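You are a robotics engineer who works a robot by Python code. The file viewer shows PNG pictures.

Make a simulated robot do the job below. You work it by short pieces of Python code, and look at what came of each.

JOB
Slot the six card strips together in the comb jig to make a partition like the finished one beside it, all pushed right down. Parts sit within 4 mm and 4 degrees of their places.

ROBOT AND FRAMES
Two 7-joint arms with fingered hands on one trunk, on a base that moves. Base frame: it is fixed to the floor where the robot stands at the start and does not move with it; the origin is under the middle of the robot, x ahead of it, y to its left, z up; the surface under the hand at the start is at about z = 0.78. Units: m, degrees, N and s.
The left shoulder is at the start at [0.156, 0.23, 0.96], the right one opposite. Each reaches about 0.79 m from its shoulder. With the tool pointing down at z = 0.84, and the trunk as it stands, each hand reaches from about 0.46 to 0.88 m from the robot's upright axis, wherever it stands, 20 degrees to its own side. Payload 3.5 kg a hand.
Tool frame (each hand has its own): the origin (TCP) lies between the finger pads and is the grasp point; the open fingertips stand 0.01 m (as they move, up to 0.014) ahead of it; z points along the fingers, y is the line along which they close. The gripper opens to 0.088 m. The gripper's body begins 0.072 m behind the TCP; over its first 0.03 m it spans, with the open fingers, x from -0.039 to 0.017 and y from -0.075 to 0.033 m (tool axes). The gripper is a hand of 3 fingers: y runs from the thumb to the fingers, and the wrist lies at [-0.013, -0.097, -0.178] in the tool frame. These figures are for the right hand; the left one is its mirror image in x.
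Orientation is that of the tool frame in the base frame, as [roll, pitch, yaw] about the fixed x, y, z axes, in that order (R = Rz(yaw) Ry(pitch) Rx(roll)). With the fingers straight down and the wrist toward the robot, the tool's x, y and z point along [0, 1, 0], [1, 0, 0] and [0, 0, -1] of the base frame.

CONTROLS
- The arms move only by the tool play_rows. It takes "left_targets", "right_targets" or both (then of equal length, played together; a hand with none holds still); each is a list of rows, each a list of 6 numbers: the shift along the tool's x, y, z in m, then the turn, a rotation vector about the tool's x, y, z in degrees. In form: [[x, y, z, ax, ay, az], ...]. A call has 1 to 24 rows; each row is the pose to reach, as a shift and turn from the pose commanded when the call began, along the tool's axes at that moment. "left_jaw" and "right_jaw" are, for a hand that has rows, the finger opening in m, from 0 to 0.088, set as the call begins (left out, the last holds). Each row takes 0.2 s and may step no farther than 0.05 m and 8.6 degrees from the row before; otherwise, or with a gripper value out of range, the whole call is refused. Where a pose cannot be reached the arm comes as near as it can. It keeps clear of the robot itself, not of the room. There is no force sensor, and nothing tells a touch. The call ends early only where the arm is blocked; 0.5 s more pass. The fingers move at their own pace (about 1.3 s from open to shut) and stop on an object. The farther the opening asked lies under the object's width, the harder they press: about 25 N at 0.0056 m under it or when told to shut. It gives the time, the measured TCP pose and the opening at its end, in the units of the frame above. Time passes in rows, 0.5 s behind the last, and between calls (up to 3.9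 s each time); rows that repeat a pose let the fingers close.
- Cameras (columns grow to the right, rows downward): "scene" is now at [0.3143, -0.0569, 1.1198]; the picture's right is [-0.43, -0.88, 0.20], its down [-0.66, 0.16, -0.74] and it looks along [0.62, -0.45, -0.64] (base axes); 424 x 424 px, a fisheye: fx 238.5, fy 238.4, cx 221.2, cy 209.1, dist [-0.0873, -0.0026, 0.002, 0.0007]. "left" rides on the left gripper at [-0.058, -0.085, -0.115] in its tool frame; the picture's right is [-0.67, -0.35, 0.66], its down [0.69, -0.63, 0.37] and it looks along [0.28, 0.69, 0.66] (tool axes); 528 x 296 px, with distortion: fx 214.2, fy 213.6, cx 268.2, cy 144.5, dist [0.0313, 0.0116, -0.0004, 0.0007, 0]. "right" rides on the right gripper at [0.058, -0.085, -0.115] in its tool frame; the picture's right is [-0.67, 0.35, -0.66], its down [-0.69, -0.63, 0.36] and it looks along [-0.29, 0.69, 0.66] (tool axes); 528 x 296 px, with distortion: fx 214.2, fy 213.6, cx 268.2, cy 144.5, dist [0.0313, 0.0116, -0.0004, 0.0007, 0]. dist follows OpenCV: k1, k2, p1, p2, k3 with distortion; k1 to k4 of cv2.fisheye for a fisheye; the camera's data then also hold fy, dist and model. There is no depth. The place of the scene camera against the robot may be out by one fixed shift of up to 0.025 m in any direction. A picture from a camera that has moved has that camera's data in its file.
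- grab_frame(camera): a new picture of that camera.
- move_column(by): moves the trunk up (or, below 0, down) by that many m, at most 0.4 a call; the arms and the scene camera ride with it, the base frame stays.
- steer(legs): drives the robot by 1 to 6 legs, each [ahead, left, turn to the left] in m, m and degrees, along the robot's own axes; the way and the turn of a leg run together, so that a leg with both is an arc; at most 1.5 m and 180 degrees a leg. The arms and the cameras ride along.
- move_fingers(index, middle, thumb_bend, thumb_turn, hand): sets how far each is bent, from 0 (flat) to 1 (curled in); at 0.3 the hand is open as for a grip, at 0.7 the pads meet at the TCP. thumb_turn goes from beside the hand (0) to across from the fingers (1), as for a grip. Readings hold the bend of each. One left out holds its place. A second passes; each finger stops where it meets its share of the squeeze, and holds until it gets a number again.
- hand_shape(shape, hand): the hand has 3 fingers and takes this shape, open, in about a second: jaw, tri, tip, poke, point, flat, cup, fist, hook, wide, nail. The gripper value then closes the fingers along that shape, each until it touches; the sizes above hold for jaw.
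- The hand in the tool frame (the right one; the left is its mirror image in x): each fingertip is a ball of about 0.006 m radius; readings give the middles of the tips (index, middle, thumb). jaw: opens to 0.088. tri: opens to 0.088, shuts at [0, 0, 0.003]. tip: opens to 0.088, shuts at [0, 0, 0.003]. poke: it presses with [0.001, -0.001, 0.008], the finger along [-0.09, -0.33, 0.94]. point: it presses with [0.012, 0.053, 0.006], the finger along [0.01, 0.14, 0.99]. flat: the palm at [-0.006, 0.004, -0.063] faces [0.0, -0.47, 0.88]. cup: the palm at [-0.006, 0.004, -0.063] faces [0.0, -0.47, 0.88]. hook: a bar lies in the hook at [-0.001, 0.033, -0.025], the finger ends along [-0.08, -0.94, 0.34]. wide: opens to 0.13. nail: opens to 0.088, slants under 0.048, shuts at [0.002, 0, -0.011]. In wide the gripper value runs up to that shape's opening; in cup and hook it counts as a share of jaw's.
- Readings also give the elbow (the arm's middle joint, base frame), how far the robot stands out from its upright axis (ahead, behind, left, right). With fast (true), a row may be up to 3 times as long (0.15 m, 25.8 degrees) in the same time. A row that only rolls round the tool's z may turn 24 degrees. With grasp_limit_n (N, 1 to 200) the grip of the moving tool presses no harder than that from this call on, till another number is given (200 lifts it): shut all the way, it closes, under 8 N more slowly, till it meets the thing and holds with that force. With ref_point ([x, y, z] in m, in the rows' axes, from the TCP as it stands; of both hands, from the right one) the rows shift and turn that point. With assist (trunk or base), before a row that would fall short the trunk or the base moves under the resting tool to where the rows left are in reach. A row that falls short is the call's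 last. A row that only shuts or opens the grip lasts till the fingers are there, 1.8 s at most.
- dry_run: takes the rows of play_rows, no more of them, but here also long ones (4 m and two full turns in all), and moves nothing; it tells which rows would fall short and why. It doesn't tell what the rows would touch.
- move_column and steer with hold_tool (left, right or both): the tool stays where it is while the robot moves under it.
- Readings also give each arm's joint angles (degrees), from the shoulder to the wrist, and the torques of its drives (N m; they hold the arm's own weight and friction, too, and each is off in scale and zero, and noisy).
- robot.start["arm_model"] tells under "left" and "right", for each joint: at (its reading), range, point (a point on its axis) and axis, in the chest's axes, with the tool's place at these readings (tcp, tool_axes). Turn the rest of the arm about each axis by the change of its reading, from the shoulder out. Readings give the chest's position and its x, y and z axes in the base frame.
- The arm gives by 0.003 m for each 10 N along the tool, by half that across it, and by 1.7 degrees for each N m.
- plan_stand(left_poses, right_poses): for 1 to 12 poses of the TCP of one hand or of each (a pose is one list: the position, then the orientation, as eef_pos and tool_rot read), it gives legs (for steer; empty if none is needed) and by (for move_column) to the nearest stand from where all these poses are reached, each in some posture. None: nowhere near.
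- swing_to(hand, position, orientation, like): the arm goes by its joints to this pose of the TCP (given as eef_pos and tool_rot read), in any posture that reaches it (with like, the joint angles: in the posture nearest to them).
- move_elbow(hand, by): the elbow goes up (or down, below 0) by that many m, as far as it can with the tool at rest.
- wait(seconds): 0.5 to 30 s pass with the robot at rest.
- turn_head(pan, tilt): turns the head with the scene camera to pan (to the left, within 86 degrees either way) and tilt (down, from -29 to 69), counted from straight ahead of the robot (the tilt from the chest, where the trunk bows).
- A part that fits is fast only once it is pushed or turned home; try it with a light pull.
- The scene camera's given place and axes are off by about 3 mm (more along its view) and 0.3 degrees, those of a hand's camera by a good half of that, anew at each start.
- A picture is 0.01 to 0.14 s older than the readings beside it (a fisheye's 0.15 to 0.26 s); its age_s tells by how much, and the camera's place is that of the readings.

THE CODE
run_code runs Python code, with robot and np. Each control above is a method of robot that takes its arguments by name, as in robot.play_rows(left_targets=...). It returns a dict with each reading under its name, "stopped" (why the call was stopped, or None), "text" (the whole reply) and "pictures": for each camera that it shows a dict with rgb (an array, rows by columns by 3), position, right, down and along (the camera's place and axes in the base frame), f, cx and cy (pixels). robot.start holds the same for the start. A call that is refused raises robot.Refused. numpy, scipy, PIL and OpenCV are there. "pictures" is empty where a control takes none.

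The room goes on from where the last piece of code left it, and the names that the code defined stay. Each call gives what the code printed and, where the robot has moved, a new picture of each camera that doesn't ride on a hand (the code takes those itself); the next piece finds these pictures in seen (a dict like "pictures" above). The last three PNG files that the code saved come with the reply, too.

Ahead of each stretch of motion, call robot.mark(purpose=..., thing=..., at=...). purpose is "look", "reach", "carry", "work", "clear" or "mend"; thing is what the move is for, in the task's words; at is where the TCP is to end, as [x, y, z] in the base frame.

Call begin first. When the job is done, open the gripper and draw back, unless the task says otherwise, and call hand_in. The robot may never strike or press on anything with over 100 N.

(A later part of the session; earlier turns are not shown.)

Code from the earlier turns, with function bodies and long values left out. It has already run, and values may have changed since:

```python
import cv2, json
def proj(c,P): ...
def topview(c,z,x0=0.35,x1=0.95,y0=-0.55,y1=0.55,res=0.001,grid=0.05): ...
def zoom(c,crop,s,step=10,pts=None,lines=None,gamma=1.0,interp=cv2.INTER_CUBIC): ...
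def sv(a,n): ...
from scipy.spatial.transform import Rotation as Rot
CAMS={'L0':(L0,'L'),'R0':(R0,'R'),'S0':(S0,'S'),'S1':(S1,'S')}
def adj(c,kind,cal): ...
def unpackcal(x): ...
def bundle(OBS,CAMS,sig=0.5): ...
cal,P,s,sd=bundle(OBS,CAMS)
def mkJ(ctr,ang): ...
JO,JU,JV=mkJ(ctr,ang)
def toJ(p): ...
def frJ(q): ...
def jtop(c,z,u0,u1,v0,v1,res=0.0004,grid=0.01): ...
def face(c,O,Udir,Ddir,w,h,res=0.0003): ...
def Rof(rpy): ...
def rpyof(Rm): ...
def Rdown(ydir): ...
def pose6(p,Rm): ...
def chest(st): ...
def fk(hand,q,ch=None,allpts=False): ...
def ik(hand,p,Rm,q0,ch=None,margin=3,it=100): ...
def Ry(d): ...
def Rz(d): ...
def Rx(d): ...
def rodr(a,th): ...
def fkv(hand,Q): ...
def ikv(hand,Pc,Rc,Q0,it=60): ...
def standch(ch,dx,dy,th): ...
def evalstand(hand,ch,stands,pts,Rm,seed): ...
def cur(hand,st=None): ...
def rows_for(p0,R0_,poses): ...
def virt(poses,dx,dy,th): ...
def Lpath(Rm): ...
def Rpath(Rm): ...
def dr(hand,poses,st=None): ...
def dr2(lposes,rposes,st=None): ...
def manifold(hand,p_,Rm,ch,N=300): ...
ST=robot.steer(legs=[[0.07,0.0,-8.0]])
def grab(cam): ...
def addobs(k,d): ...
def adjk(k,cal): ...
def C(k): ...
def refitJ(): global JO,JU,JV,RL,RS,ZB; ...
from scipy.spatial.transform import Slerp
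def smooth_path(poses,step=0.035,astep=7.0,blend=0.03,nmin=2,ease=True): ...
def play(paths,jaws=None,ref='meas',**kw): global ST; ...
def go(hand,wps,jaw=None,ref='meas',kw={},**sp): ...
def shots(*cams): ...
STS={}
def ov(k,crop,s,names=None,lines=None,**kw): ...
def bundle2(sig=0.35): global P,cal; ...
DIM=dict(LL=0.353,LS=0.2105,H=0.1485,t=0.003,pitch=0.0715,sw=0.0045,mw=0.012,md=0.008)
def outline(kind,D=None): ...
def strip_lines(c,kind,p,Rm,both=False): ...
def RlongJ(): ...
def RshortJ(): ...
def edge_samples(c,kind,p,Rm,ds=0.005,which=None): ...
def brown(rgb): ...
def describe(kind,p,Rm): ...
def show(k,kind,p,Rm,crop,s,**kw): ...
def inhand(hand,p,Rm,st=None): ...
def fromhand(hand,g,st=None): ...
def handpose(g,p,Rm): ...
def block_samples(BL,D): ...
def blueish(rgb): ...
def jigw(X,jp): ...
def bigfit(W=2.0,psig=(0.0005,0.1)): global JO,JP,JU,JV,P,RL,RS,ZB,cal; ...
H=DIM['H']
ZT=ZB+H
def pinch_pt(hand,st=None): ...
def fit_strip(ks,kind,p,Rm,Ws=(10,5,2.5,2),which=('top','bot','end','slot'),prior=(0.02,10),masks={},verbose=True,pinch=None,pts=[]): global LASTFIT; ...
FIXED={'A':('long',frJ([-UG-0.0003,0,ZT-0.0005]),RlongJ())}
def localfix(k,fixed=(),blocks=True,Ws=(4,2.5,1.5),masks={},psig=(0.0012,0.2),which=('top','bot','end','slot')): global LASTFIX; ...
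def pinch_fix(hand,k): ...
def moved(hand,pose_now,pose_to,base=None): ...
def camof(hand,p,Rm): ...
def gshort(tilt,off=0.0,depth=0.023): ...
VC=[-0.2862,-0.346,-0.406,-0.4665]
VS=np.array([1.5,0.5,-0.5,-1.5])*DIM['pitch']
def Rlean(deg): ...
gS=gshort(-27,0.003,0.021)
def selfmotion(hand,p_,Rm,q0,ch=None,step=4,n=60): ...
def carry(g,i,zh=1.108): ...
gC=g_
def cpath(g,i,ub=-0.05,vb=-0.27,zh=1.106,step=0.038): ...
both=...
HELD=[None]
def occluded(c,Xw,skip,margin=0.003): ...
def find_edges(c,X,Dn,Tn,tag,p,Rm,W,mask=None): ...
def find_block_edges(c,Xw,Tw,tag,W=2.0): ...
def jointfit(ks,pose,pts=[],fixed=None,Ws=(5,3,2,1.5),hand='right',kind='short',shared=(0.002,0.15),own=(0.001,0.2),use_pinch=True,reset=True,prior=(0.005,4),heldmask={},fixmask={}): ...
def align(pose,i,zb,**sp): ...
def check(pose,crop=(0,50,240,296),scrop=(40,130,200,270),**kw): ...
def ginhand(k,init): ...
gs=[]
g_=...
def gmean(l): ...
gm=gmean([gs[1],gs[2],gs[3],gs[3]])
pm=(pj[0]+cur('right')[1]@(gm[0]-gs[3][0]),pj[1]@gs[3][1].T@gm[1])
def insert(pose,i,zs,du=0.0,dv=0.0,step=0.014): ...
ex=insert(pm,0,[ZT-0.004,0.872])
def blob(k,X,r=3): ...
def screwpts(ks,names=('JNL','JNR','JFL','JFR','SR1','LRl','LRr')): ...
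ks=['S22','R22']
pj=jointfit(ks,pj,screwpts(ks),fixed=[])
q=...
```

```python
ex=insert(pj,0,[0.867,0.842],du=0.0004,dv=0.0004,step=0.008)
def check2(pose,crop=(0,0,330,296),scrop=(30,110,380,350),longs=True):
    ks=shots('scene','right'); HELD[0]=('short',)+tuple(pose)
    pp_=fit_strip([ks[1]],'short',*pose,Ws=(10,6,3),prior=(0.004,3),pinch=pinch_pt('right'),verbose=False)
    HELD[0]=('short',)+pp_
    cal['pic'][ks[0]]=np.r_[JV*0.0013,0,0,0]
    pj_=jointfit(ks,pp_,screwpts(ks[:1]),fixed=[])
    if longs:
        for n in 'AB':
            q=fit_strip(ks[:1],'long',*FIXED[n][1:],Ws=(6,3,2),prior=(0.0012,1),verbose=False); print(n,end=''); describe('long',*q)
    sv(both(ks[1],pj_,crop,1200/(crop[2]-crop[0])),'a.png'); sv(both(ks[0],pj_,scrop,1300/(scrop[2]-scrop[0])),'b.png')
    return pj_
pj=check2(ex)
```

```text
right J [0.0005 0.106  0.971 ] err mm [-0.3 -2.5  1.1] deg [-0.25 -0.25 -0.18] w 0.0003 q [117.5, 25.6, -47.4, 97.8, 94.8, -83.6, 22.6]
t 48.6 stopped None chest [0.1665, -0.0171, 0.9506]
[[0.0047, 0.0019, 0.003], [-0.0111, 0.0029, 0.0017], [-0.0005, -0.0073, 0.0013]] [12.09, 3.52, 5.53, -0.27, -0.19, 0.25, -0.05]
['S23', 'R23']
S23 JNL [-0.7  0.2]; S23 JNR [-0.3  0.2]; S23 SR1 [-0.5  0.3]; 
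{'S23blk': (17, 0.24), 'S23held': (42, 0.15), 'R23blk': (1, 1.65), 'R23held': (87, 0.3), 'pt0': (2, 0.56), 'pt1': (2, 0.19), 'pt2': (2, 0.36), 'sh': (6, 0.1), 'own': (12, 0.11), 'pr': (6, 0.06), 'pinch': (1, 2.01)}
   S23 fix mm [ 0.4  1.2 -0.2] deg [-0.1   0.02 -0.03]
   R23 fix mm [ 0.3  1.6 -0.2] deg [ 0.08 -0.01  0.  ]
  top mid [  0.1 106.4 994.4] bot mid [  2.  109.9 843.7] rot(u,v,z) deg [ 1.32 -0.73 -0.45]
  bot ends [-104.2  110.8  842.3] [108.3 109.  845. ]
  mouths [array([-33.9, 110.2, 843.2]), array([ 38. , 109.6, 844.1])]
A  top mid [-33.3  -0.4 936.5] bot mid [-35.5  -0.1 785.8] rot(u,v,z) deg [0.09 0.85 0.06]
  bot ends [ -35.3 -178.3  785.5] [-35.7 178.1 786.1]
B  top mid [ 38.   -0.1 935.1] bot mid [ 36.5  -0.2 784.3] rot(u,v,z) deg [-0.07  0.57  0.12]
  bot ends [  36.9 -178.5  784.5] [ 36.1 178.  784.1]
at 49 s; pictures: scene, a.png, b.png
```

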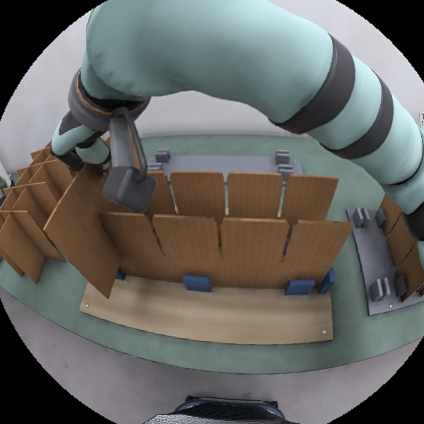

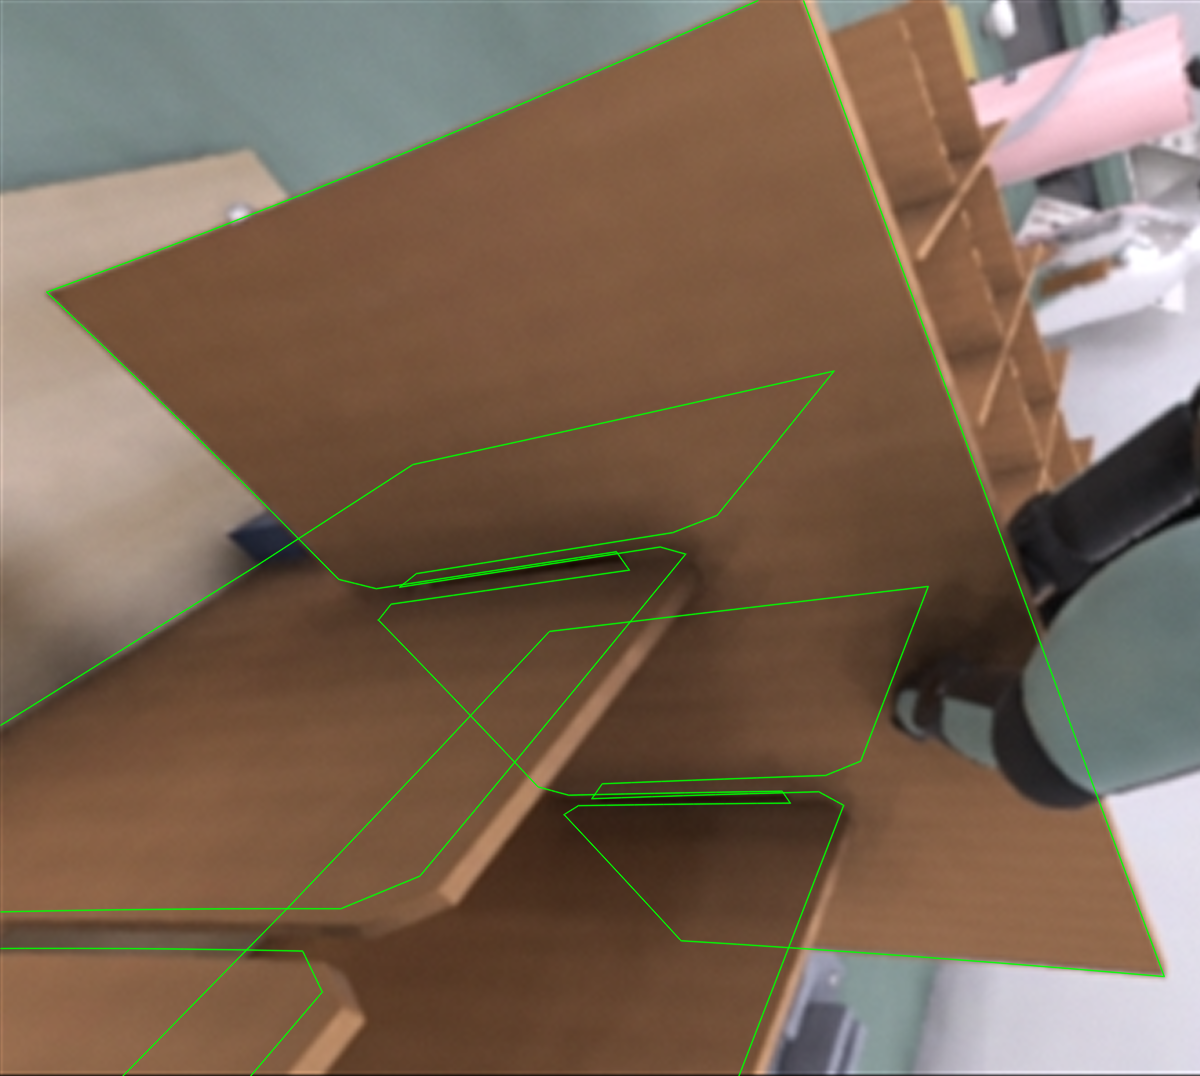

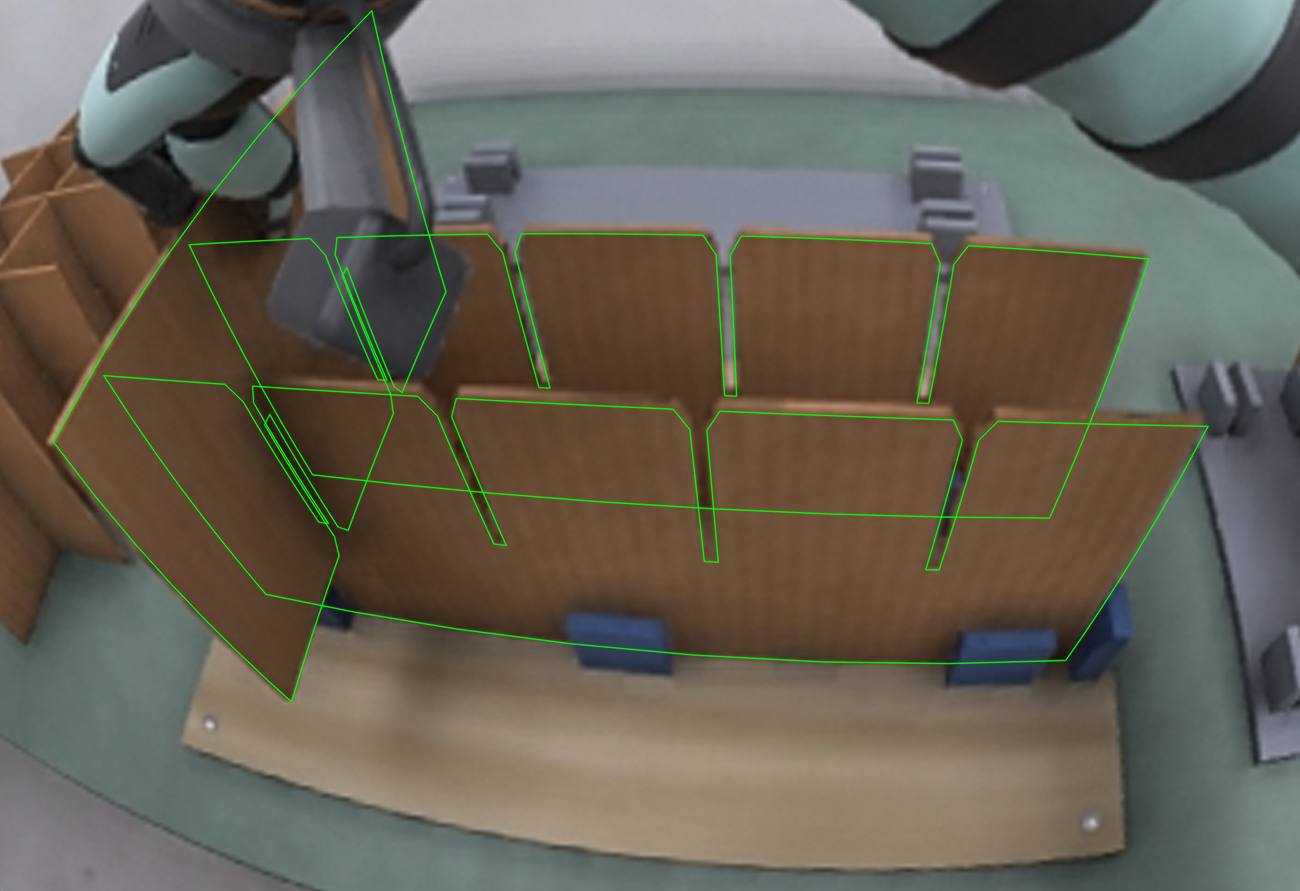

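```python
robot.mark(purpose='work',thing='first short card strip',at=[float(x) for x in moved('right',pj,(frJ([0,VS[0],ZT]),RshortJ()))[0]])
ex=insert(pj,0,[0.836,ZB-0.003],du=0.0002,dv=0.0,step=0.012)
pj=check2((frJ([0,VS[0],ZT]),RshortJ()))
```

```text
right J [0.0011 0.1084 0.9156] err mm [0.8 1.4 3.1] deg [0.44 0.11 0.01] w 0.0003 q [111.2, 24.8, -50.7, 101.2, 88.9, -80.8, 22.5]
t 50.5 stopped None chest [0.1661, -0.0173, 0.9508]
[[0.0047, 0.0019, 0.003], [-0.0111, 0.0029, 0.0017], [-0.0006, -0.0072, 0.0012]] [10.66, 2.59, 3.92, 0.23, 0.34, 0.21, 0.0]
['S24', 'R24']
S24 JNL [-0.6  0.2]; S24 JNR [-0.7  0.4]; S24 SR1 [-0.5  0.6]; 
{'S24blk': (9, 0.33), 'S24held': (47, 0.17), 'R24held': (58, 0.19), 'pt0': (2, 0.3), 'pt1': (2, 0.08), 'pt2': (2, 0.38), 'sh': (6, 0.12), 'own': (12, 0.25), 'pr': (6, 0.14), 'pinch': (1, 0.12)}
   S24 fix mm [-0.1  0.3  0. ] deg [-0.03 -0.09  0.  ]
   R24 fix mm [-0.5 -0.2 -1. ] deg [0.   0.08 0.06]
  top mid [ -0.3 106.3 937.6] bot mid [ -0.4 106.3 786.8] rot(u,v,z) deg [-0.    0.04 -0.66]
  bot ends [-106.7  107.5  786.9] [105.8 105.1 786.8]
  mouths [array([-36.4, 106.7, 786.9]), array([ 35.6, 105.9, 786.8])]
A  top mid [-35.7  -2.  937. ] bot mid [-35.8  -1.3 786.2] rot(u,v,z) deg [0.27 0.06 0.24]
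  bot ends [ -35.1 -179.5  785.3] [-36.6 176.9 787. ]
B  top mid [ 34.4  -0.5 934.7] bot mid [ 34.6  -0.4 783.9] rot(u,v,z) deg [ 0.03 -0.09  0.16]
  bot ends [  35.1 -178.6  783.8] [ 34.1 177.8 784.1]
at 51 s; pictures: scene, a.png, b.png
```

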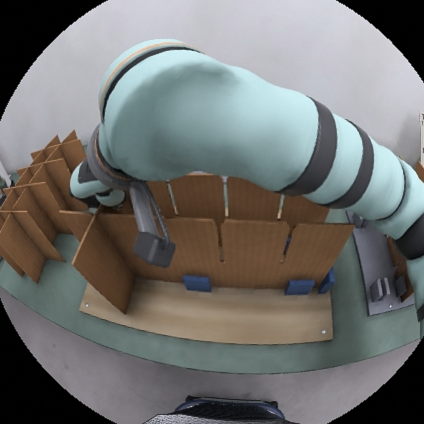

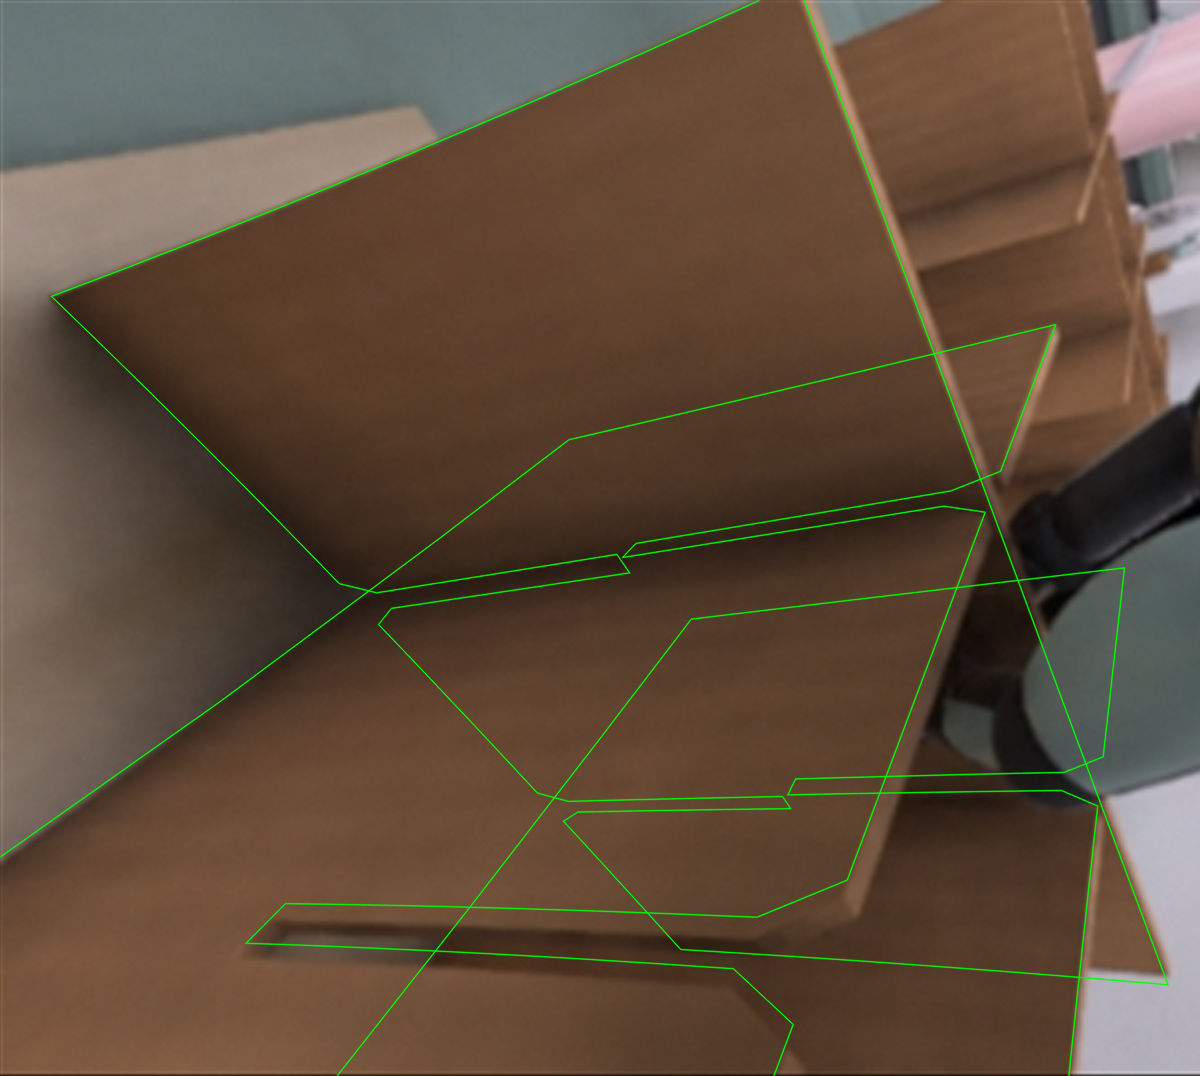

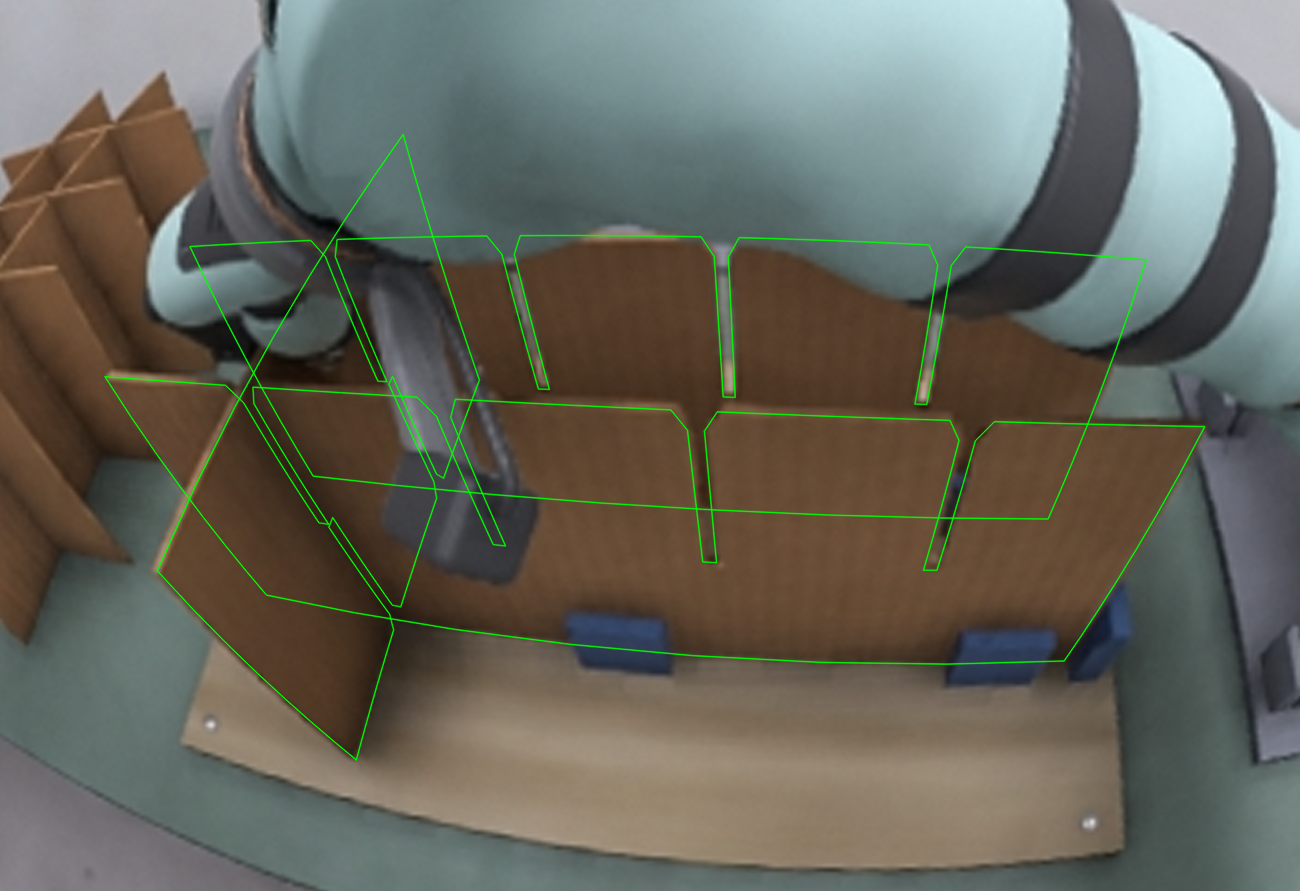

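```python
FIXED['c1']=('short',frJ([0,VS[0]-0.001,ZT-0.001]),RshortJ())
rvR=np.radians([6.8,0,-1.5])
def rackpose(i,dz=0): return frJ([0.0195,VC[i]+0.0008,ZT-0.001+dz]),Rlean(1.7)
def retpath(g,i,step=0.042):
    p_,R_=cur('right'); hv=handpose(g,*rackpose(i,0.055))
    return smooth_path([(p_,R_),(p_+[0,0,0.062]-JU*0.004,R_),(hv[0]+JV*0.06+[0,0,0.012],hv[1]),hv],step=step,blend=0.025)
def cyc(g,i):
    return [handpose(g,*rackpose(i,0.0)),handpose(g,*rackpose(i,0.045)),handpose(g,frJ([0.005,-0.255,1.112]),RshortJ()),handpose(g,frJ([0,VS[i],1.106]),RshortJ()),handpose(g,frJ([0,VS[i],ZT-0.004]),RshortJ())]
for tilt in (-27,-32):
    g=gshort(tilt,0.003,0.021)
    pth=retpath(g,1); print(tilt,len(pth),dr('right',pth+cyc(g,1))[:150])
    p_,R_=cur('right')
    for i in (2,3):
        pth=retpath(g,i); print('  ',i,len(pth),dr('right',(pth+cyc(g,i))[:24])[:150])
```

```text
-27 14 OK
   2 16 OK
   3 17 OK
-32 14 OK
   2 16 OK
   3 17 OK
at 51 s; pictures: scene
```

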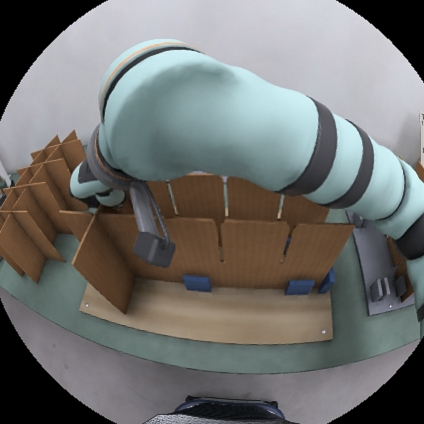

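```python
def simarm(pth,q0=None,hand='right'):
    q=np.array(q0 if q0 is not None else ST[hand+'_joint angles'],float); out=[]; prev=fk(hand,q)
    for p_,R_ in pth:
        sl=Slerp([0,1],Rot.from_matrix([prev[1],R_]))
        for f in (0.25,0.5,0.75,1): q,e,pts=ik(hand,prev[0]+(p_-prev[0])*f,sl([f]).as_matrix()[0],q,margin=1,it=30)
        prev=(p_,R_); out.append((q.copy(),e,pts))
    return out
def clearance(pts,rack):
    segs=np.vstack([np.linspace(pts[1],pts[3],12),np.linspace(pts[3],pts[5],14)]); best=(9,None)
    obst=dict(FIXED); obst.update({'rack%d'%i:('short',)+rackpose(i) for i in rack})
    for n,(kind,p_,R_) in obst.items():
        L_=DIM['LL'] if kind=='long' else DIM['LS']; x=(segs-p_)@R_
        d=np.linalg.norm(x-np.clip(x,[-L_/2,0,-H],[L_/2,0,0]),axis=1).min()
        if d<best[0]: best=(round(float(d),3),n)
    return best
print(ST['right_elbow'],toJ(ST['right_elbow']),clearance(fk('right',ST['right_joint angles'],allpts=True)[2],[1,2,3]))
gS=gshort(-27,0.003,0.021)
pth=retpath(gS,1); c_=cyc(gS,1); pth2=smooth_path([pth[-1]]+c_,step=0.05,ease=False)
for (p_,R_),(q,e,pts) in zip(pth+pth2,simarm(pth+pth2)): print(np.round(toJ(p_),3),np.round(q),round(e,4),np.round(toJ(pts[3]),3),clearance(pts,[2,3]))
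```

```text
[0.493, -0.2786, 0.951] [-0.0505 -0.2822  0.951 ] (0.058, 'A')
[-0.     0.108  0.938] [113.  25. -49.  99.  92. -82.  22.] 0.0001 [-0.049 -0.278  0.967] (0.07, 'A')
[-0.002  0.102  0.972] [117.  26. -48.  98.  97. -84.  22.] 0.0001 [-0.051 -0.28   0.99 ] (0.094, 'A')
[-0.     0.067  0.978] [116.  32. -46. 102. 101. -85.  21.] 0.0001 [-0.051 -0.31   0.992] (0.109, 'rack2')
[0.002 0.026 0.979] [113.  38. -43. 107. 105. -87.  20.] 0.0002 [-0.055 -0.347  0.988] (0.077, 'rack2')
[ 0.005 -0.015  0.98 ] [110.  45. -41. 111. 109. -87.  18.] 0.0002 [-0.063 -0.383  0.983] (0.05, 'rack2')
[ 0.008 -0.055  0.98 ] [107.  51. -37. 114. 113. -88.  15.] 0.0002 [-0.076 -0.418  0.978] (0.041, 'rack2')
[ 0.01  -0.096  0.981] [103.  57. -33. 116. 118. -89.  10.] 0.0002 [-0.093 -0.451  0.973] (0.039, 'rack3')
[ 0.013 -0.137  0.982] [ 99.  63. -29. 117. 123. -89.   5.] 0.0 [-0.113 -0.481  0.969] (0.043, 'rack3')
[ 0.016 -0.177  0.982] [ 94.  69. -24. 117. 129. -90.  -0.] 0.0 [-0.136 -0.508  0.965] (0.064, 'rack3')
[ 0.018 -0.218  0.983] [ 88.  74. -19. 115. 134. -91.  -7.] 0.0 [-0.161 -0.531  0.962] (0.083, 'rack3')
[ 0.021 -0.259  0.983] [ 82.  79. -14. 113. 139. -93. -13.] 0.0 [-0.186 -0.549  0.961] (0.1, 'rack3')
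[ 0.022 -0.299  0.981] [ 75.  83.  -8. 110. 144. -94. -20.] 0.0 [-0.212 -0.564  0.959] (0.115, 'rack3')
[ 0.022 -0.331  0.975] [ 67.  86.  -2. 107. 148. -95. -25.] 0.0001 [-0.232 -0.574  0.956] (0.124, 'rack3')
[ 0.022 -0.345  0.972] [ 63.  87.   1. 106. 149. -96. -28.] 0.0 [-0.24  -0.577  0.954] (0.128, 'rack3')
[ 0.022 -0.345  0.929] [ 53.  83.   7. 110. 144. -93. -31.] 0.0002 [-0.249 -0.581  0.925] (0.101, 'rack3')
[ 0.022 -0.343  0.957] [ 60.  86.   3. 108. 147. -95. -29.] 0.0002 [-0.243 -0.579  0.945] (0.118, 'rack3')
[ 0.018 -0.32   0.998] [ 74.  87.  -6. 107. 149. -96. -22.] 0.0 [-0.224 -0.569  0.97 ] (0.134, 'rack3')
[ 0.014 -0.293  1.037] [  89.   84.  -14.  105.  150. -100.  -14.] 0.0 [-0.2   -0.554  0.991] (0.138, 'rack3')
[ 0.01  -0.264  1.075] [ 102.   80.  -21.  102.  150. -103.   -6.] 0.0 [-0.175 -0.533  1.014] (0.134, 'rack3')
[ 0.007 -0.225  1.09 ] [ 110.   75.  -25.  102.  147. -103.   -0.] 0.0 [-0.152 -0.51   1.028] (0.119, 'rack3')
[ 0.007 -0.177  1.089] [ 114.   68.  -29.  103.  141. -100.    5.] 0.0 [-0.128 -0.483  1.035] (0.107, 'rack3')
[ 0.006 -0.129  1.088] [118.  62. -33. 103. 135. -98.   9.] 0.0 [-0.108 -0.451  1.044] (0.109, 'rack3')
[ 0.005 -0.081  1.087] [122.  55. -37. 102. 129. -97.  13.] 0.0 [-0.091 -0.415  1.053] (0.11, 'rack2')
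[ 0.004 -0.033  1.086] [126.  48. -40.  98. 124. -95.  16.] 0.0 [-0.08  -0.376  1.062] (0.121, 'rack2')
[0.003 0.015 1.085] [129.  40. -43.  94. 119. -93.  18.] 0.0 [-0.073 -0.336  1.069] (0.14, 'rack2')
[0.003 0.036 1.058] [127.  38. -45.  96. 114. -91.  19.] 0.0001 [-0.067 -0.324  1.055] (0.136, 'rack2')
[0.003 0.036 1.01 ] [121.  38. -46. 102. 108. -87.  21.] 0.0 [-0.059 -0.334  1.024] (0.11, 'rack2')
[0.003 0.036 0.962] [114.  38. -48. 108. 101. -84.  22.] 0.0 [-0.054 -0.341  0.992] (0.084, 'rack2')
[0.003 0.036 0.914] [108.  37. -50. 112.  93. -82.  22.] 0.0 [-0.053 -0.347  0.958] (0.061, 'rack2')
at 51 s; pictures: none, as the robot has not moved
```

```python
def retpath(g,i,step=0.042,zc=1.065):
    p_,R_=cur('right'); hv=handpose(g,*rackpose(i,0.055)); v0=toJ(p_)[1]
    a=p_.copy(); a[2]=zc-0.03; b=frJ([0.0,v0-0.08,zc]); c=frJ([0.015,max(-0.24,VC[i]+0.09),zc])
    w=[(p_,R_),(a-JU*0.004,R_),(b,hv[1])]+([(c,hv[1])] if toJ(c)[1]<v0-0.1 else [])+[hv]
    return smooth_path(w,step=step,blend=0.04)
def report(pth,rack,q0=None,every=1):
    o=simarm(pth,q0)
    for j,((p_,R_),(q,e,pts)) in enumerate(zip(pth,o)):
        if j%every==0 or j==len(pth)-1: print(np.round(toJ(p_),3),np.round(q),round(e,4),np.round(toJ(pts[3]),3),clearance(pts,rack))
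    return o
pth=retpath(gS,1); c_=cyc(gS,1); pth2=smooth_path([pth[-1]]+c_,step=0.05,ease=False)
o=report(pth,[1,2,3]); print(); o=report(pth2,[2,3],o[-1][0],3)
print(len(pth),dr('right',pth+c_))
```

```text
[0.    0.108 0.939] [113.  25. -49.  99.  92. -82.  21.] 0.0001 [-0.049 -0.278  0.967] (0.071, 'A')
[-0.001  0.108  0.98 ] [119.  25. -47.  95.  98. -84.  21.] 0.0 [-0.052 -0.272  0.997] (0.088, 'rack1')
[-0.002  0.104  1.019] [123.  26. -45.  92. 103. -87.  20.] 0.0002 [-0.057 -0.27   1.023] (0.105, 'rack1')
[-0.002  0.081  1.045] [126.  29. -44.  92. 109. -90.  20.] 0.0001 [-0.061 -0.283  1.042] (0.11, 'rack1')
[-0.     0.042  1.058] [126.  35. -43.  94. 114. -94.  20.] 0.0001 [-0.064 -0.312  1.052] (0.108, 'rack1')
[0.002 0.001 1.065] [125.  41. -41.  98. 119. -96.  19.] 0.0001 [-0.068 -0.345  1.052] (0.103, 'rack1')
[ 0.004 -0.04   1.065] [122.  47. -38. 102. 123. -97.  18.] 0.0002 [-0.075 -0.38   1.044] (0.1, 'rack1')
[ 0.006 -0.082  1.065] [118.  54. -35. 104. 127. -99.  15.] 0.0002 [-0.086 -0.414  1.036] (0.094, 'rack2')
[ 0.009 -0.124  1.065] [ 115.   60.  -32.  106.  132. -100.   11.] 0.0002 [-0.1   -0.446  1.028] (0.093, 'rack3')
[ 0.011 -0.166  1.065] [ 111.   65.  -28.  106.  137. -101.    7.] 0.0002 [-0.117 -0.475  1.02 ] (0.088, 'rack3')
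[ 0.013 -0.207  1.065] [ 106.   71.  -24.  105.  142. -103.    2.] 0.0002 [-0.137 -0.5    1.012] (0.096, 'rack3')
[ 0.015 -0.245  1.055] [ 100.   76.  -20.  105.  146. -103.   -3.] 0.0002 [-0.158 -0.523  1.001] (0.11, 'rack3')
[ 0.018 -0.278  1.031] [  90.   80.  -14.  106.  147. -102.  -10.] 0.0 [-0.182 -0.544  0.982] (0.119, 'rack3')
[ 0.02  -0.309  1.004] [  78.   83.   -6.  107.  148. -100.  -17.] 0.0 [-0.206 -0.561  0.964] (0.123, 'rack3')
[ 0.022 -0.334  0.982] [  68.   84.    0.  106.  148. -100.  -22.] 0.0001 [-0.224 -0.571  0.95 ] (0.122, 'rack3')
[ 0.022 -0.345  0.972] [  64.   84.    3.  106.  148. -100.  -25.] 0.0 [-0.231 -0.574  0.942] (0.12, 'rack3')

[ 0.022 -0.345  0.929] [ 54.  80.   8. 110. 143. -97. -27.] 0.0 [-0.24  -0.576  0.911] (0.094, 'rack3')
[ 0.014 -0.293  1.037] [  88.   82.  -12.  105.  150. -102.  -12.] 0.0 [-0.194 -0.551  0.985] (0.131, 'rack3')
[ 0.007 -0.177  1.089] [ 113.   67.  -28.  103.  141. -102.    6.] 0.0 [-0.125 -0.48   1.032] (0.102, 'rack3')
[ 0.004 -0.033  1.086] [125.  47. -39.  98. 124. -96.  17.] 0.0 [-0.077 -0.373  1.058] (0.118, 'rack2')
[0.003 0.036 1.01 ] [120.  37. -45. 102. 107. -89.  21.] 0.0 [-0.057 -0.331  1.019] (0.108, 'rack2')
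[0.003 0.036 0.914] [107.  36. -49. 112.  93. -83.  22.] 0.0 [-0.052 -0.345  0.951] (0.062, 'rack2')
16 OK
at 51 s; pictures: scene
```

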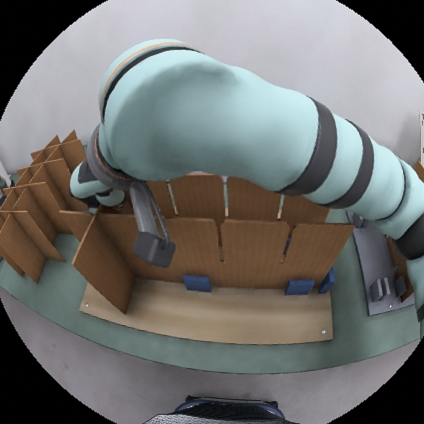

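```python
robot.mark(purpose='clear',thing='first short card strip',at=[float(x) for x in cur('right')[0]+[0,0,0.1]])
play({'right':[cur('right')]},{'right':0.03})
robot.mark(purpose='reach',thing='second short card strip',at=[float(x) for x in handpose(gS,*rackpose(1))[0]])
play({'right':retpath(gS,1)})
print(toJ(ST['right_elbow']))
ks=shots('scene','right'); HELD[0]=None
c2=fit_strip([ks[1]],'short',*rackpose(1),Ws=(6,4,2,2),prior=(0.002,1)); describe('short',*c2)
sv(show(ks[1],'short',*c2,(0,0,420,296),3.0),'a.png'); sv(zoom(C(ks[0]),(30,110,424,350),3.4,step=0),'b.png')
```

```text
right J [0.0005 0.1092 0.9112] err mm [-0.6  0.7 -4.4] deg [-0.09  0.1  -0.04] w 0.0277 q [111.0, 24.8, -50.8, 101.3, 88.8, -80.7, 22.4]
t 52.2 stopped None chest [0.1666, -0.0172, 0.9506]
right J [ 0.0254 -0.3454  0.9742] err mm [ 2.9 -0.1  2.3] deg [-0.23  0.04  0.2 ] w 0.028 q [66.9, 84.1, 3.0, 105.7, 149.8, -102.1, -22.4]
t 56.7 stopped None chest [0.1679, -0.0179, 0.9451]
[-0.2228 -0.5733  0.9427]
['S25', 'R25']
R25 {'slot': (26, 0.15), 'end': (47, -0.01), 'top': (41, 0.01)} mad 0.09 | 
  top mid [  20.1 -345.8  937.5] bot mid [  20.2 -350.4  786.8] rot(u,v,z) deg [-1.76 -0.03 -0.1 ]
  bot ends [ -86.1 -350.2  786.7] [ 126.4 -350.6  786.9]
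at 57 s; pictures: scene, a.png, b.png
```

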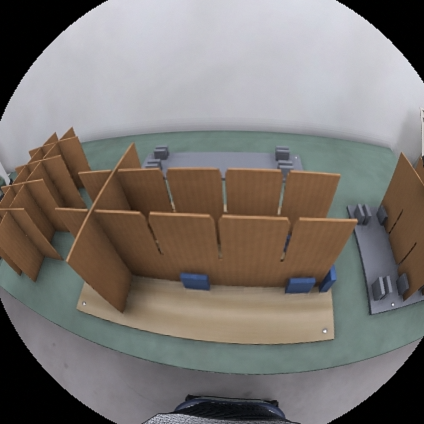

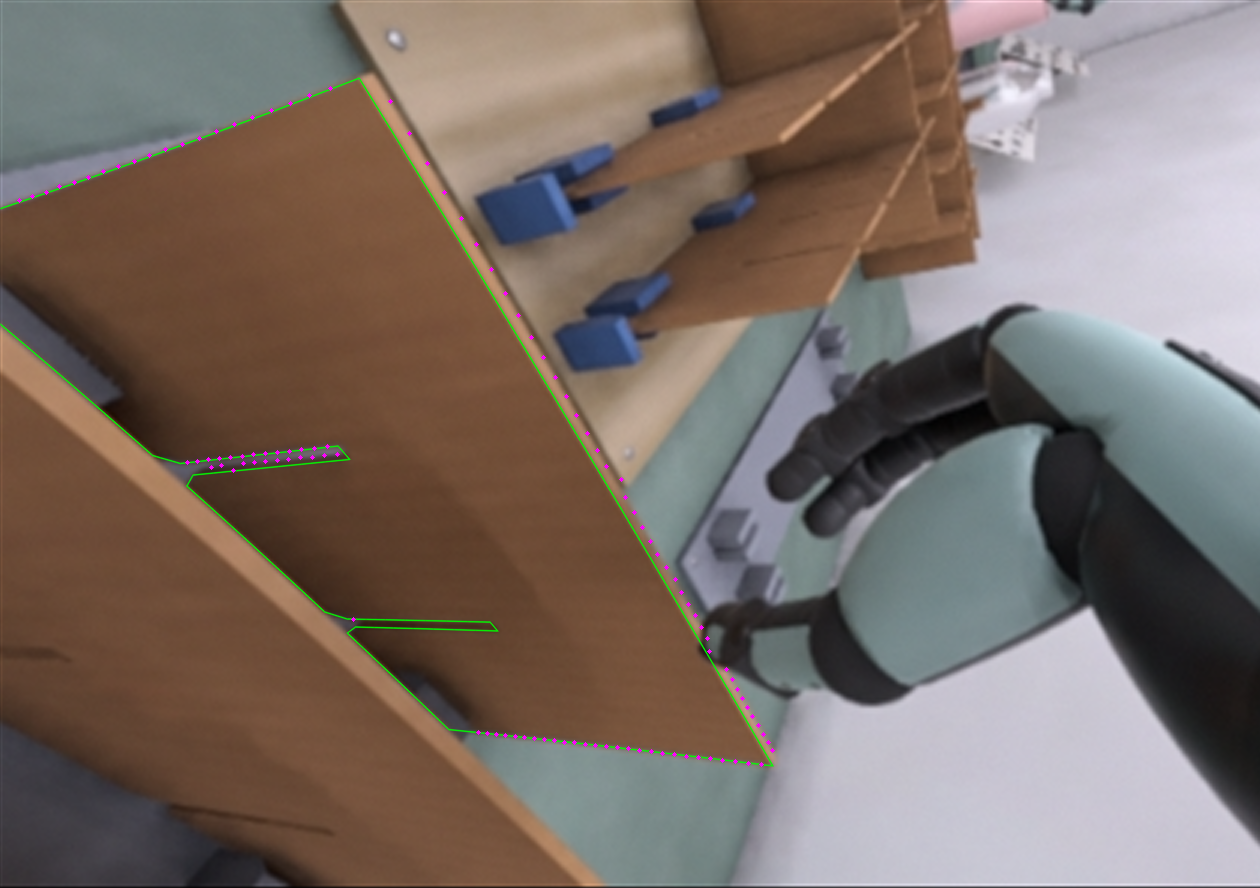

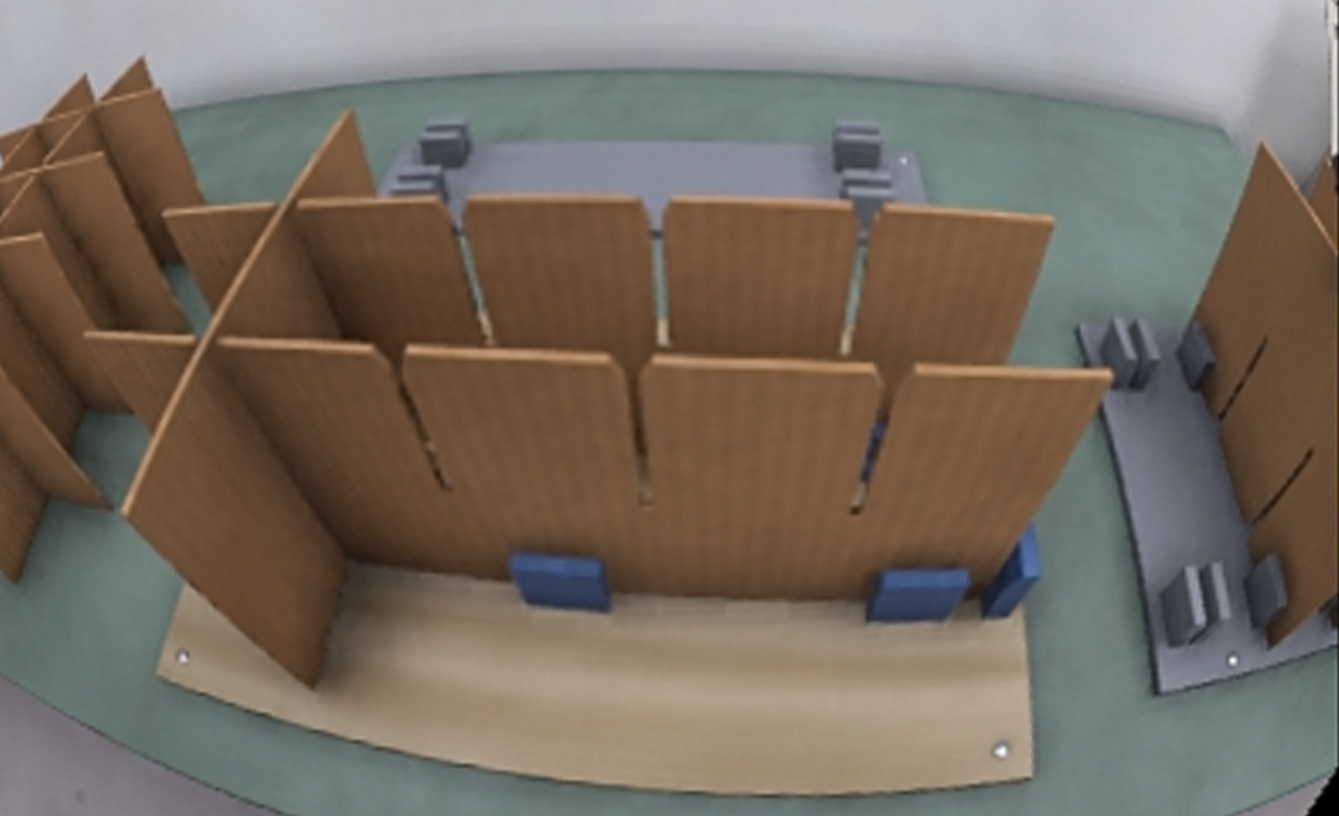

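```python
def pick(i,pose):
    pose=(pose[0],Rlean(1.5)); g1=handpose(gS,*pose)
    pth=smooth_path([cur('right'),g1],step=0.025); d=dr('right',pth)
    if d!='OK': print(d); return None
    play({'right':pth}); play({'right':[cur('right')]},{'right':0.0})
    print(ST['right_fingertips'],ST['right_bend'])
    ks=shots('right'); HELD[0]=None
    pp=fit_strip(ks,'short',*pose,Ws=(8,4,2,2),prior=(0.002,1),pinch=pinch_pt('right')); describe('short',*pp)
    sv(show(ks[0],'short',*pp,(0,0,420,296),2.5),'a.png')
    return inhand('right',pp[0],Rlean(1.7))
def carrypath(g,i,zh=1.106,step=0.04):
    p_,R_=cur('right')
    w=[(p_,R_),(p_+[0,0,0.045]+JV*0.001,R_),handpose(g,frJ([0.006,-0.255,zh+0.008]),RshortJ())]
    if VS[i]-0.07>-0.2: w.append(handpose(g,frJ([0.0,VS[i]-0.06,zh+0.006]),RshortJ()))
    return smooth_path(w+[handpose(g,frJ([0,VS[i],zh]),RshortJ())],step=step,blend=0.03)
gC=pick(1,c2)
pth=carrypath(gC,1); print(len(pth),dr('right',pth+[handpose(gC,frJ([0,VS[1],ZT-0.004]),RshortJ())]))
o=report(pth+[handpose(gC,frJ([0,VS[1],z]),RshortJ()) for z in (1.05,1.0,0.97,ZT-0.004)],[2,3],every=2)
```

```text
right J [ 0.0223 -0.3463  0.9157] err mm [-0.8 -0.5 -0.8] deg [ 0.11 -0.07 -0.13] w 0.028 q [52.3, 79.3, 11.1, 111.9, 142.6, -97.5, -25.9]
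t 58.1 stopped None chest [0.1679, -0.0179, 0.9451]
right J [ 0.0223 -0.3463  0.9158] err mm [0.  0.  0.1] deg [ 0.   0.1 -0.1] w 0.0001 q [52.4, 79.3, 11.1, 111.9, 142.6, -97.5, -25.9]
t 59.7 stopped None chest [0.1679, -0.018, 0.9451]
[[0.0048, 0.0062, 0.0026], [-0.0053, 0.0066, 0.0037], [0.0014, -0.0037, 0.0011]] [0.7, 0.7, 0.7, 1.0]
['R26']
R26 {'end': (23, -0.01), 'top': (29, 0.04)} mad 0.16 | pinch off -0.0 mm
  top mid [  19.4 -343.4  938.3] bot mid [  16.9 -351.8  787.8] rot(u,v,z) deg [-3.17  1.    0.72]
  bot ends [ -89.4 -353.   789.7] [ 123.1 -350.5  785.9]
14 OK
[ 0.022 -0.346  0.937] [ 57.  81.   8. 109. 145. -99. -25.] 0.0001 [-0.236 -0.576  0.912] (0.097, 'rack3')
[ 0.018 -0.315  1.006] [  78.   84.   -5.  106.  150. -101.  -17.] 0.0002 [-0.209 -0.563  0.961] (0.125, 'rack3')
[ 0.011 -0.272  1.07 ] [ 101.   79.  -18.  102.  151. -106.   -5.] 0.0002 [-0.172 -0.534  1.002] (0.125, 'rack3')
[ 0.007 -0.205  1.091] [ 112.   71.  -25.  102.  145. -104.    4.] 0.0002 [-0.135 -0.495  1.024] (0.103, 'rack3')
[ 0.005 -0.128  1.09 ] [ 119.   60.  -32.  102.  135. -101.   12.] 0.0001 [-0.102 -0.445  1.038] (0.103, 'rack2')
[ 0.003 -0.05   1.09 ] [125.  49. -37.  99. 126. -98.  17.] 0.0001 [-0.08  -0.385  1.053] (0.111, 'rack2')
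[0.003 0.02  1.085] [129.  39. -42.  93. 119. -95.  19.] 0.0001 [-0.07  -0.327  1.062] (0.138, 'rack2')
[0.003 0.034 1.027] [123.  37. -44. 100. 110. -91.  21.] 0.0 [-0.059 -0.329  1.027] (0.115, 'rack2')
[0.003 0.034 0.947] [112.  37. -47. 110.  99. -86.  23.] 0.0001 [-0.051 -0.342  0.972] (0.072, 'rack2')
[0.003 0.034 0.912] [108.  37. -48. 113.  94. -84.  23.] 0.0002 [-0.051 -0.347  0.946] (0.059, 'rack2')
at 60 s; pictures: scene, a.png
```

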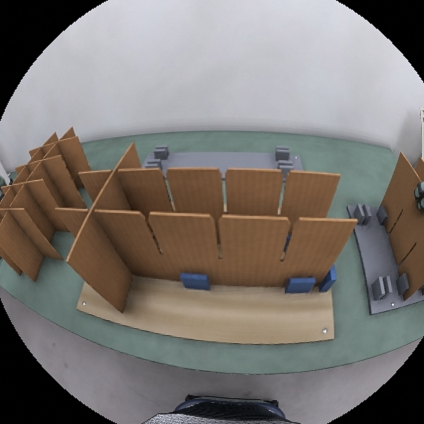

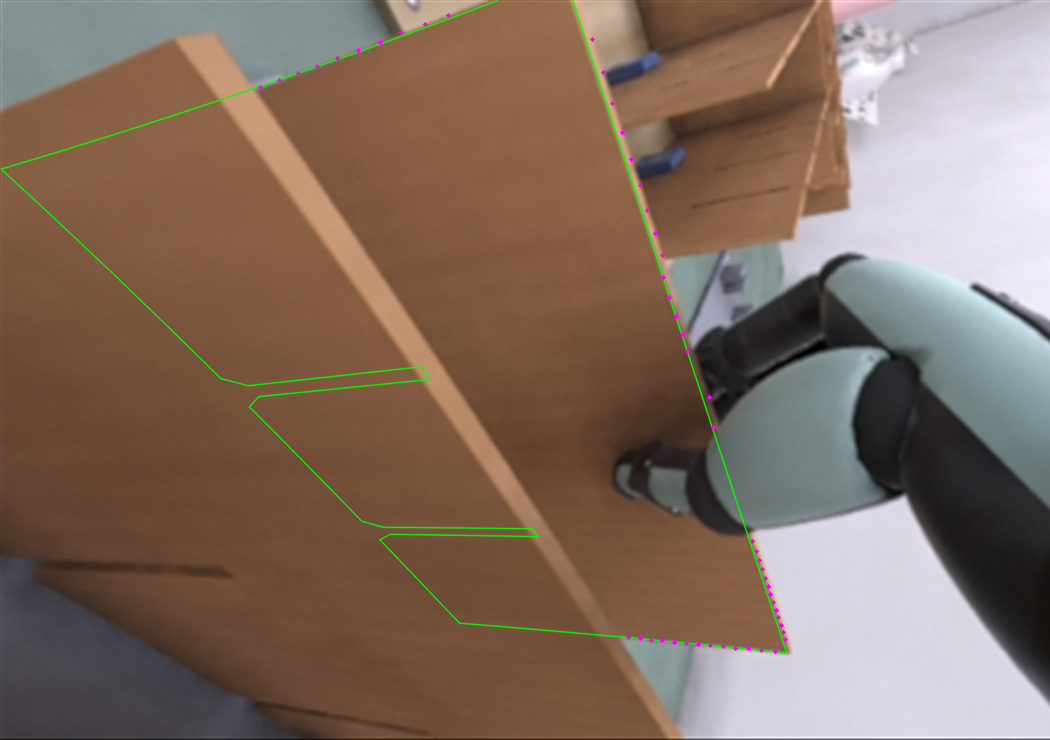

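```python
robot.mark(purpose='carry',thing='second short card strip',at=[float(x) for x in handpose(gC,frJ([0,VS[1],ZT]),RshortJ())[0]])
play({'right':pth}); print(toJ(ST['right_elbow']),ST['right_fingertips'])
def check(pose,crop=(0,0,330,296),scrop=(30,60,300,300),Ws=(14,10,6,3),**kw):
    ks=shots('scene','right'); HELD[0]=None
    pp_=fit_strip([ks[1]],'short',*pose,Ws=Ws,prior=(0.004,4),pinch=pinch_pt('right'),verbose=False)
    HELD[0]=('short',)+pp_; cal['pic'][ks[0]]=np.r_[JV*0.001,0,0,0]
    pj_=jointfit(ks,pp_,screwpts(ks[:1]),**kw)
    sv(both(ks[1],pj_,crop,1100/(crop[2]-crop[0])),'a.png'); sv(both(ks[0],pj_,scrop,1100/(scrop[2]-scrop[0])),'b.png')
    g_=inhand('right',*pj_); print('in hand',g_[0]*1000,np.degrees(Rot.from_matrix(g_[1]@gS[1].T).as_rotvec()))
    return pj_
pj=check(fromhand('right',gC))
g_=inhand('right',*pj)
o=report([handpose(g_,frJ([0,VS[1],z]),RshortJ()) for z in (1.09,1.05,1.0,0.97,ZT-0.004)],[2,3],every=2)
```

```text
right J [0.0024 0.0334 1.0822] err mm [-0.4 -0.4 -1.2] deg [0.09 0.15 0.3 ] w 0.0001 q [130.5, 36.9, -42.7, 91.9, 117.6, -94.4, 19.5]
t 63.5 stopped None chest [0.1664, -0.0155, 0.9457]
[-0.0693 -0.318   1.0675] [[0.0042, 0.0048, 0.003], [-0.0115, 0.0055, 0.0036], [-0.0006, -0.0043, 0.0018]]
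['S27', 'R27']
S27 JNL [-0.4  0.2]; S27 JNR [-0.3  0.1]; S27 SR1 [-0.5  0.4]; 
{'S27blk': (10, 0.61), 'S27A': (114, 0.25), 'S27B': (100, 0.31), 'S27c1': (44, 0.24), 'S27held': (79, 0.2), 'R27blk': (3, 1.45), 'R27A': (23, 0.21), 'R27B': (46, 0.21), 'R27c1': (21, 0.09), 'R27held': (101, 0.3), 'pt0': (2, 0.56), 'pt1': (2, 0.33), 'pt2': (2, 0.36), 'sh': (6, 0.44), 'own': (12, 0.24), 'pr': (6, 0.15), 'pinch': (1, 1.69)}
   S27 fix mm [0.2 2.  0.7] deg [-0.19 -0.02 -0.13]
   R27 fix mm [ 0.9  2.1 -1.1] deg [-0.19  0.03  0.28]
  top mid [  -0.2   36.7 1105.2] bot mid [  2.4  44.7 954.6] rot(u,v,z) deg [ 3.11 -0.86 -4.7 ]
  bot ends [-103.5   53.5  953.3] [108.3  36.  956. ]
  mouths [array([-33.5,  47.7, 954.2]), array([ 38.3,  41.8, 955.1])]
in hand [ -7.8696   6.2253 -21.0847] [-0.293  -1.7067  5.3172]
[0.003 0.032 1.067] [128.  36. -42.  90. 121. -96.  13.] 0.0001 [-0.067 -0.314  1.055] (0.141, 'rack2')
[0.003 0.032 0.977] [116.  37. -44. 103. 110. -89.  15.] 0.0 [-0.054 -0.333  0.993] (0.091, 'rack2')
[0.003 0.032 0.912] [107.  36. -47. 109. 100. -86.  15.] 0.0001 [-0.052 -0.343  0.946] (0.063, 'rack2')
at 64 s; pictures: scene, a.png, b.png
```

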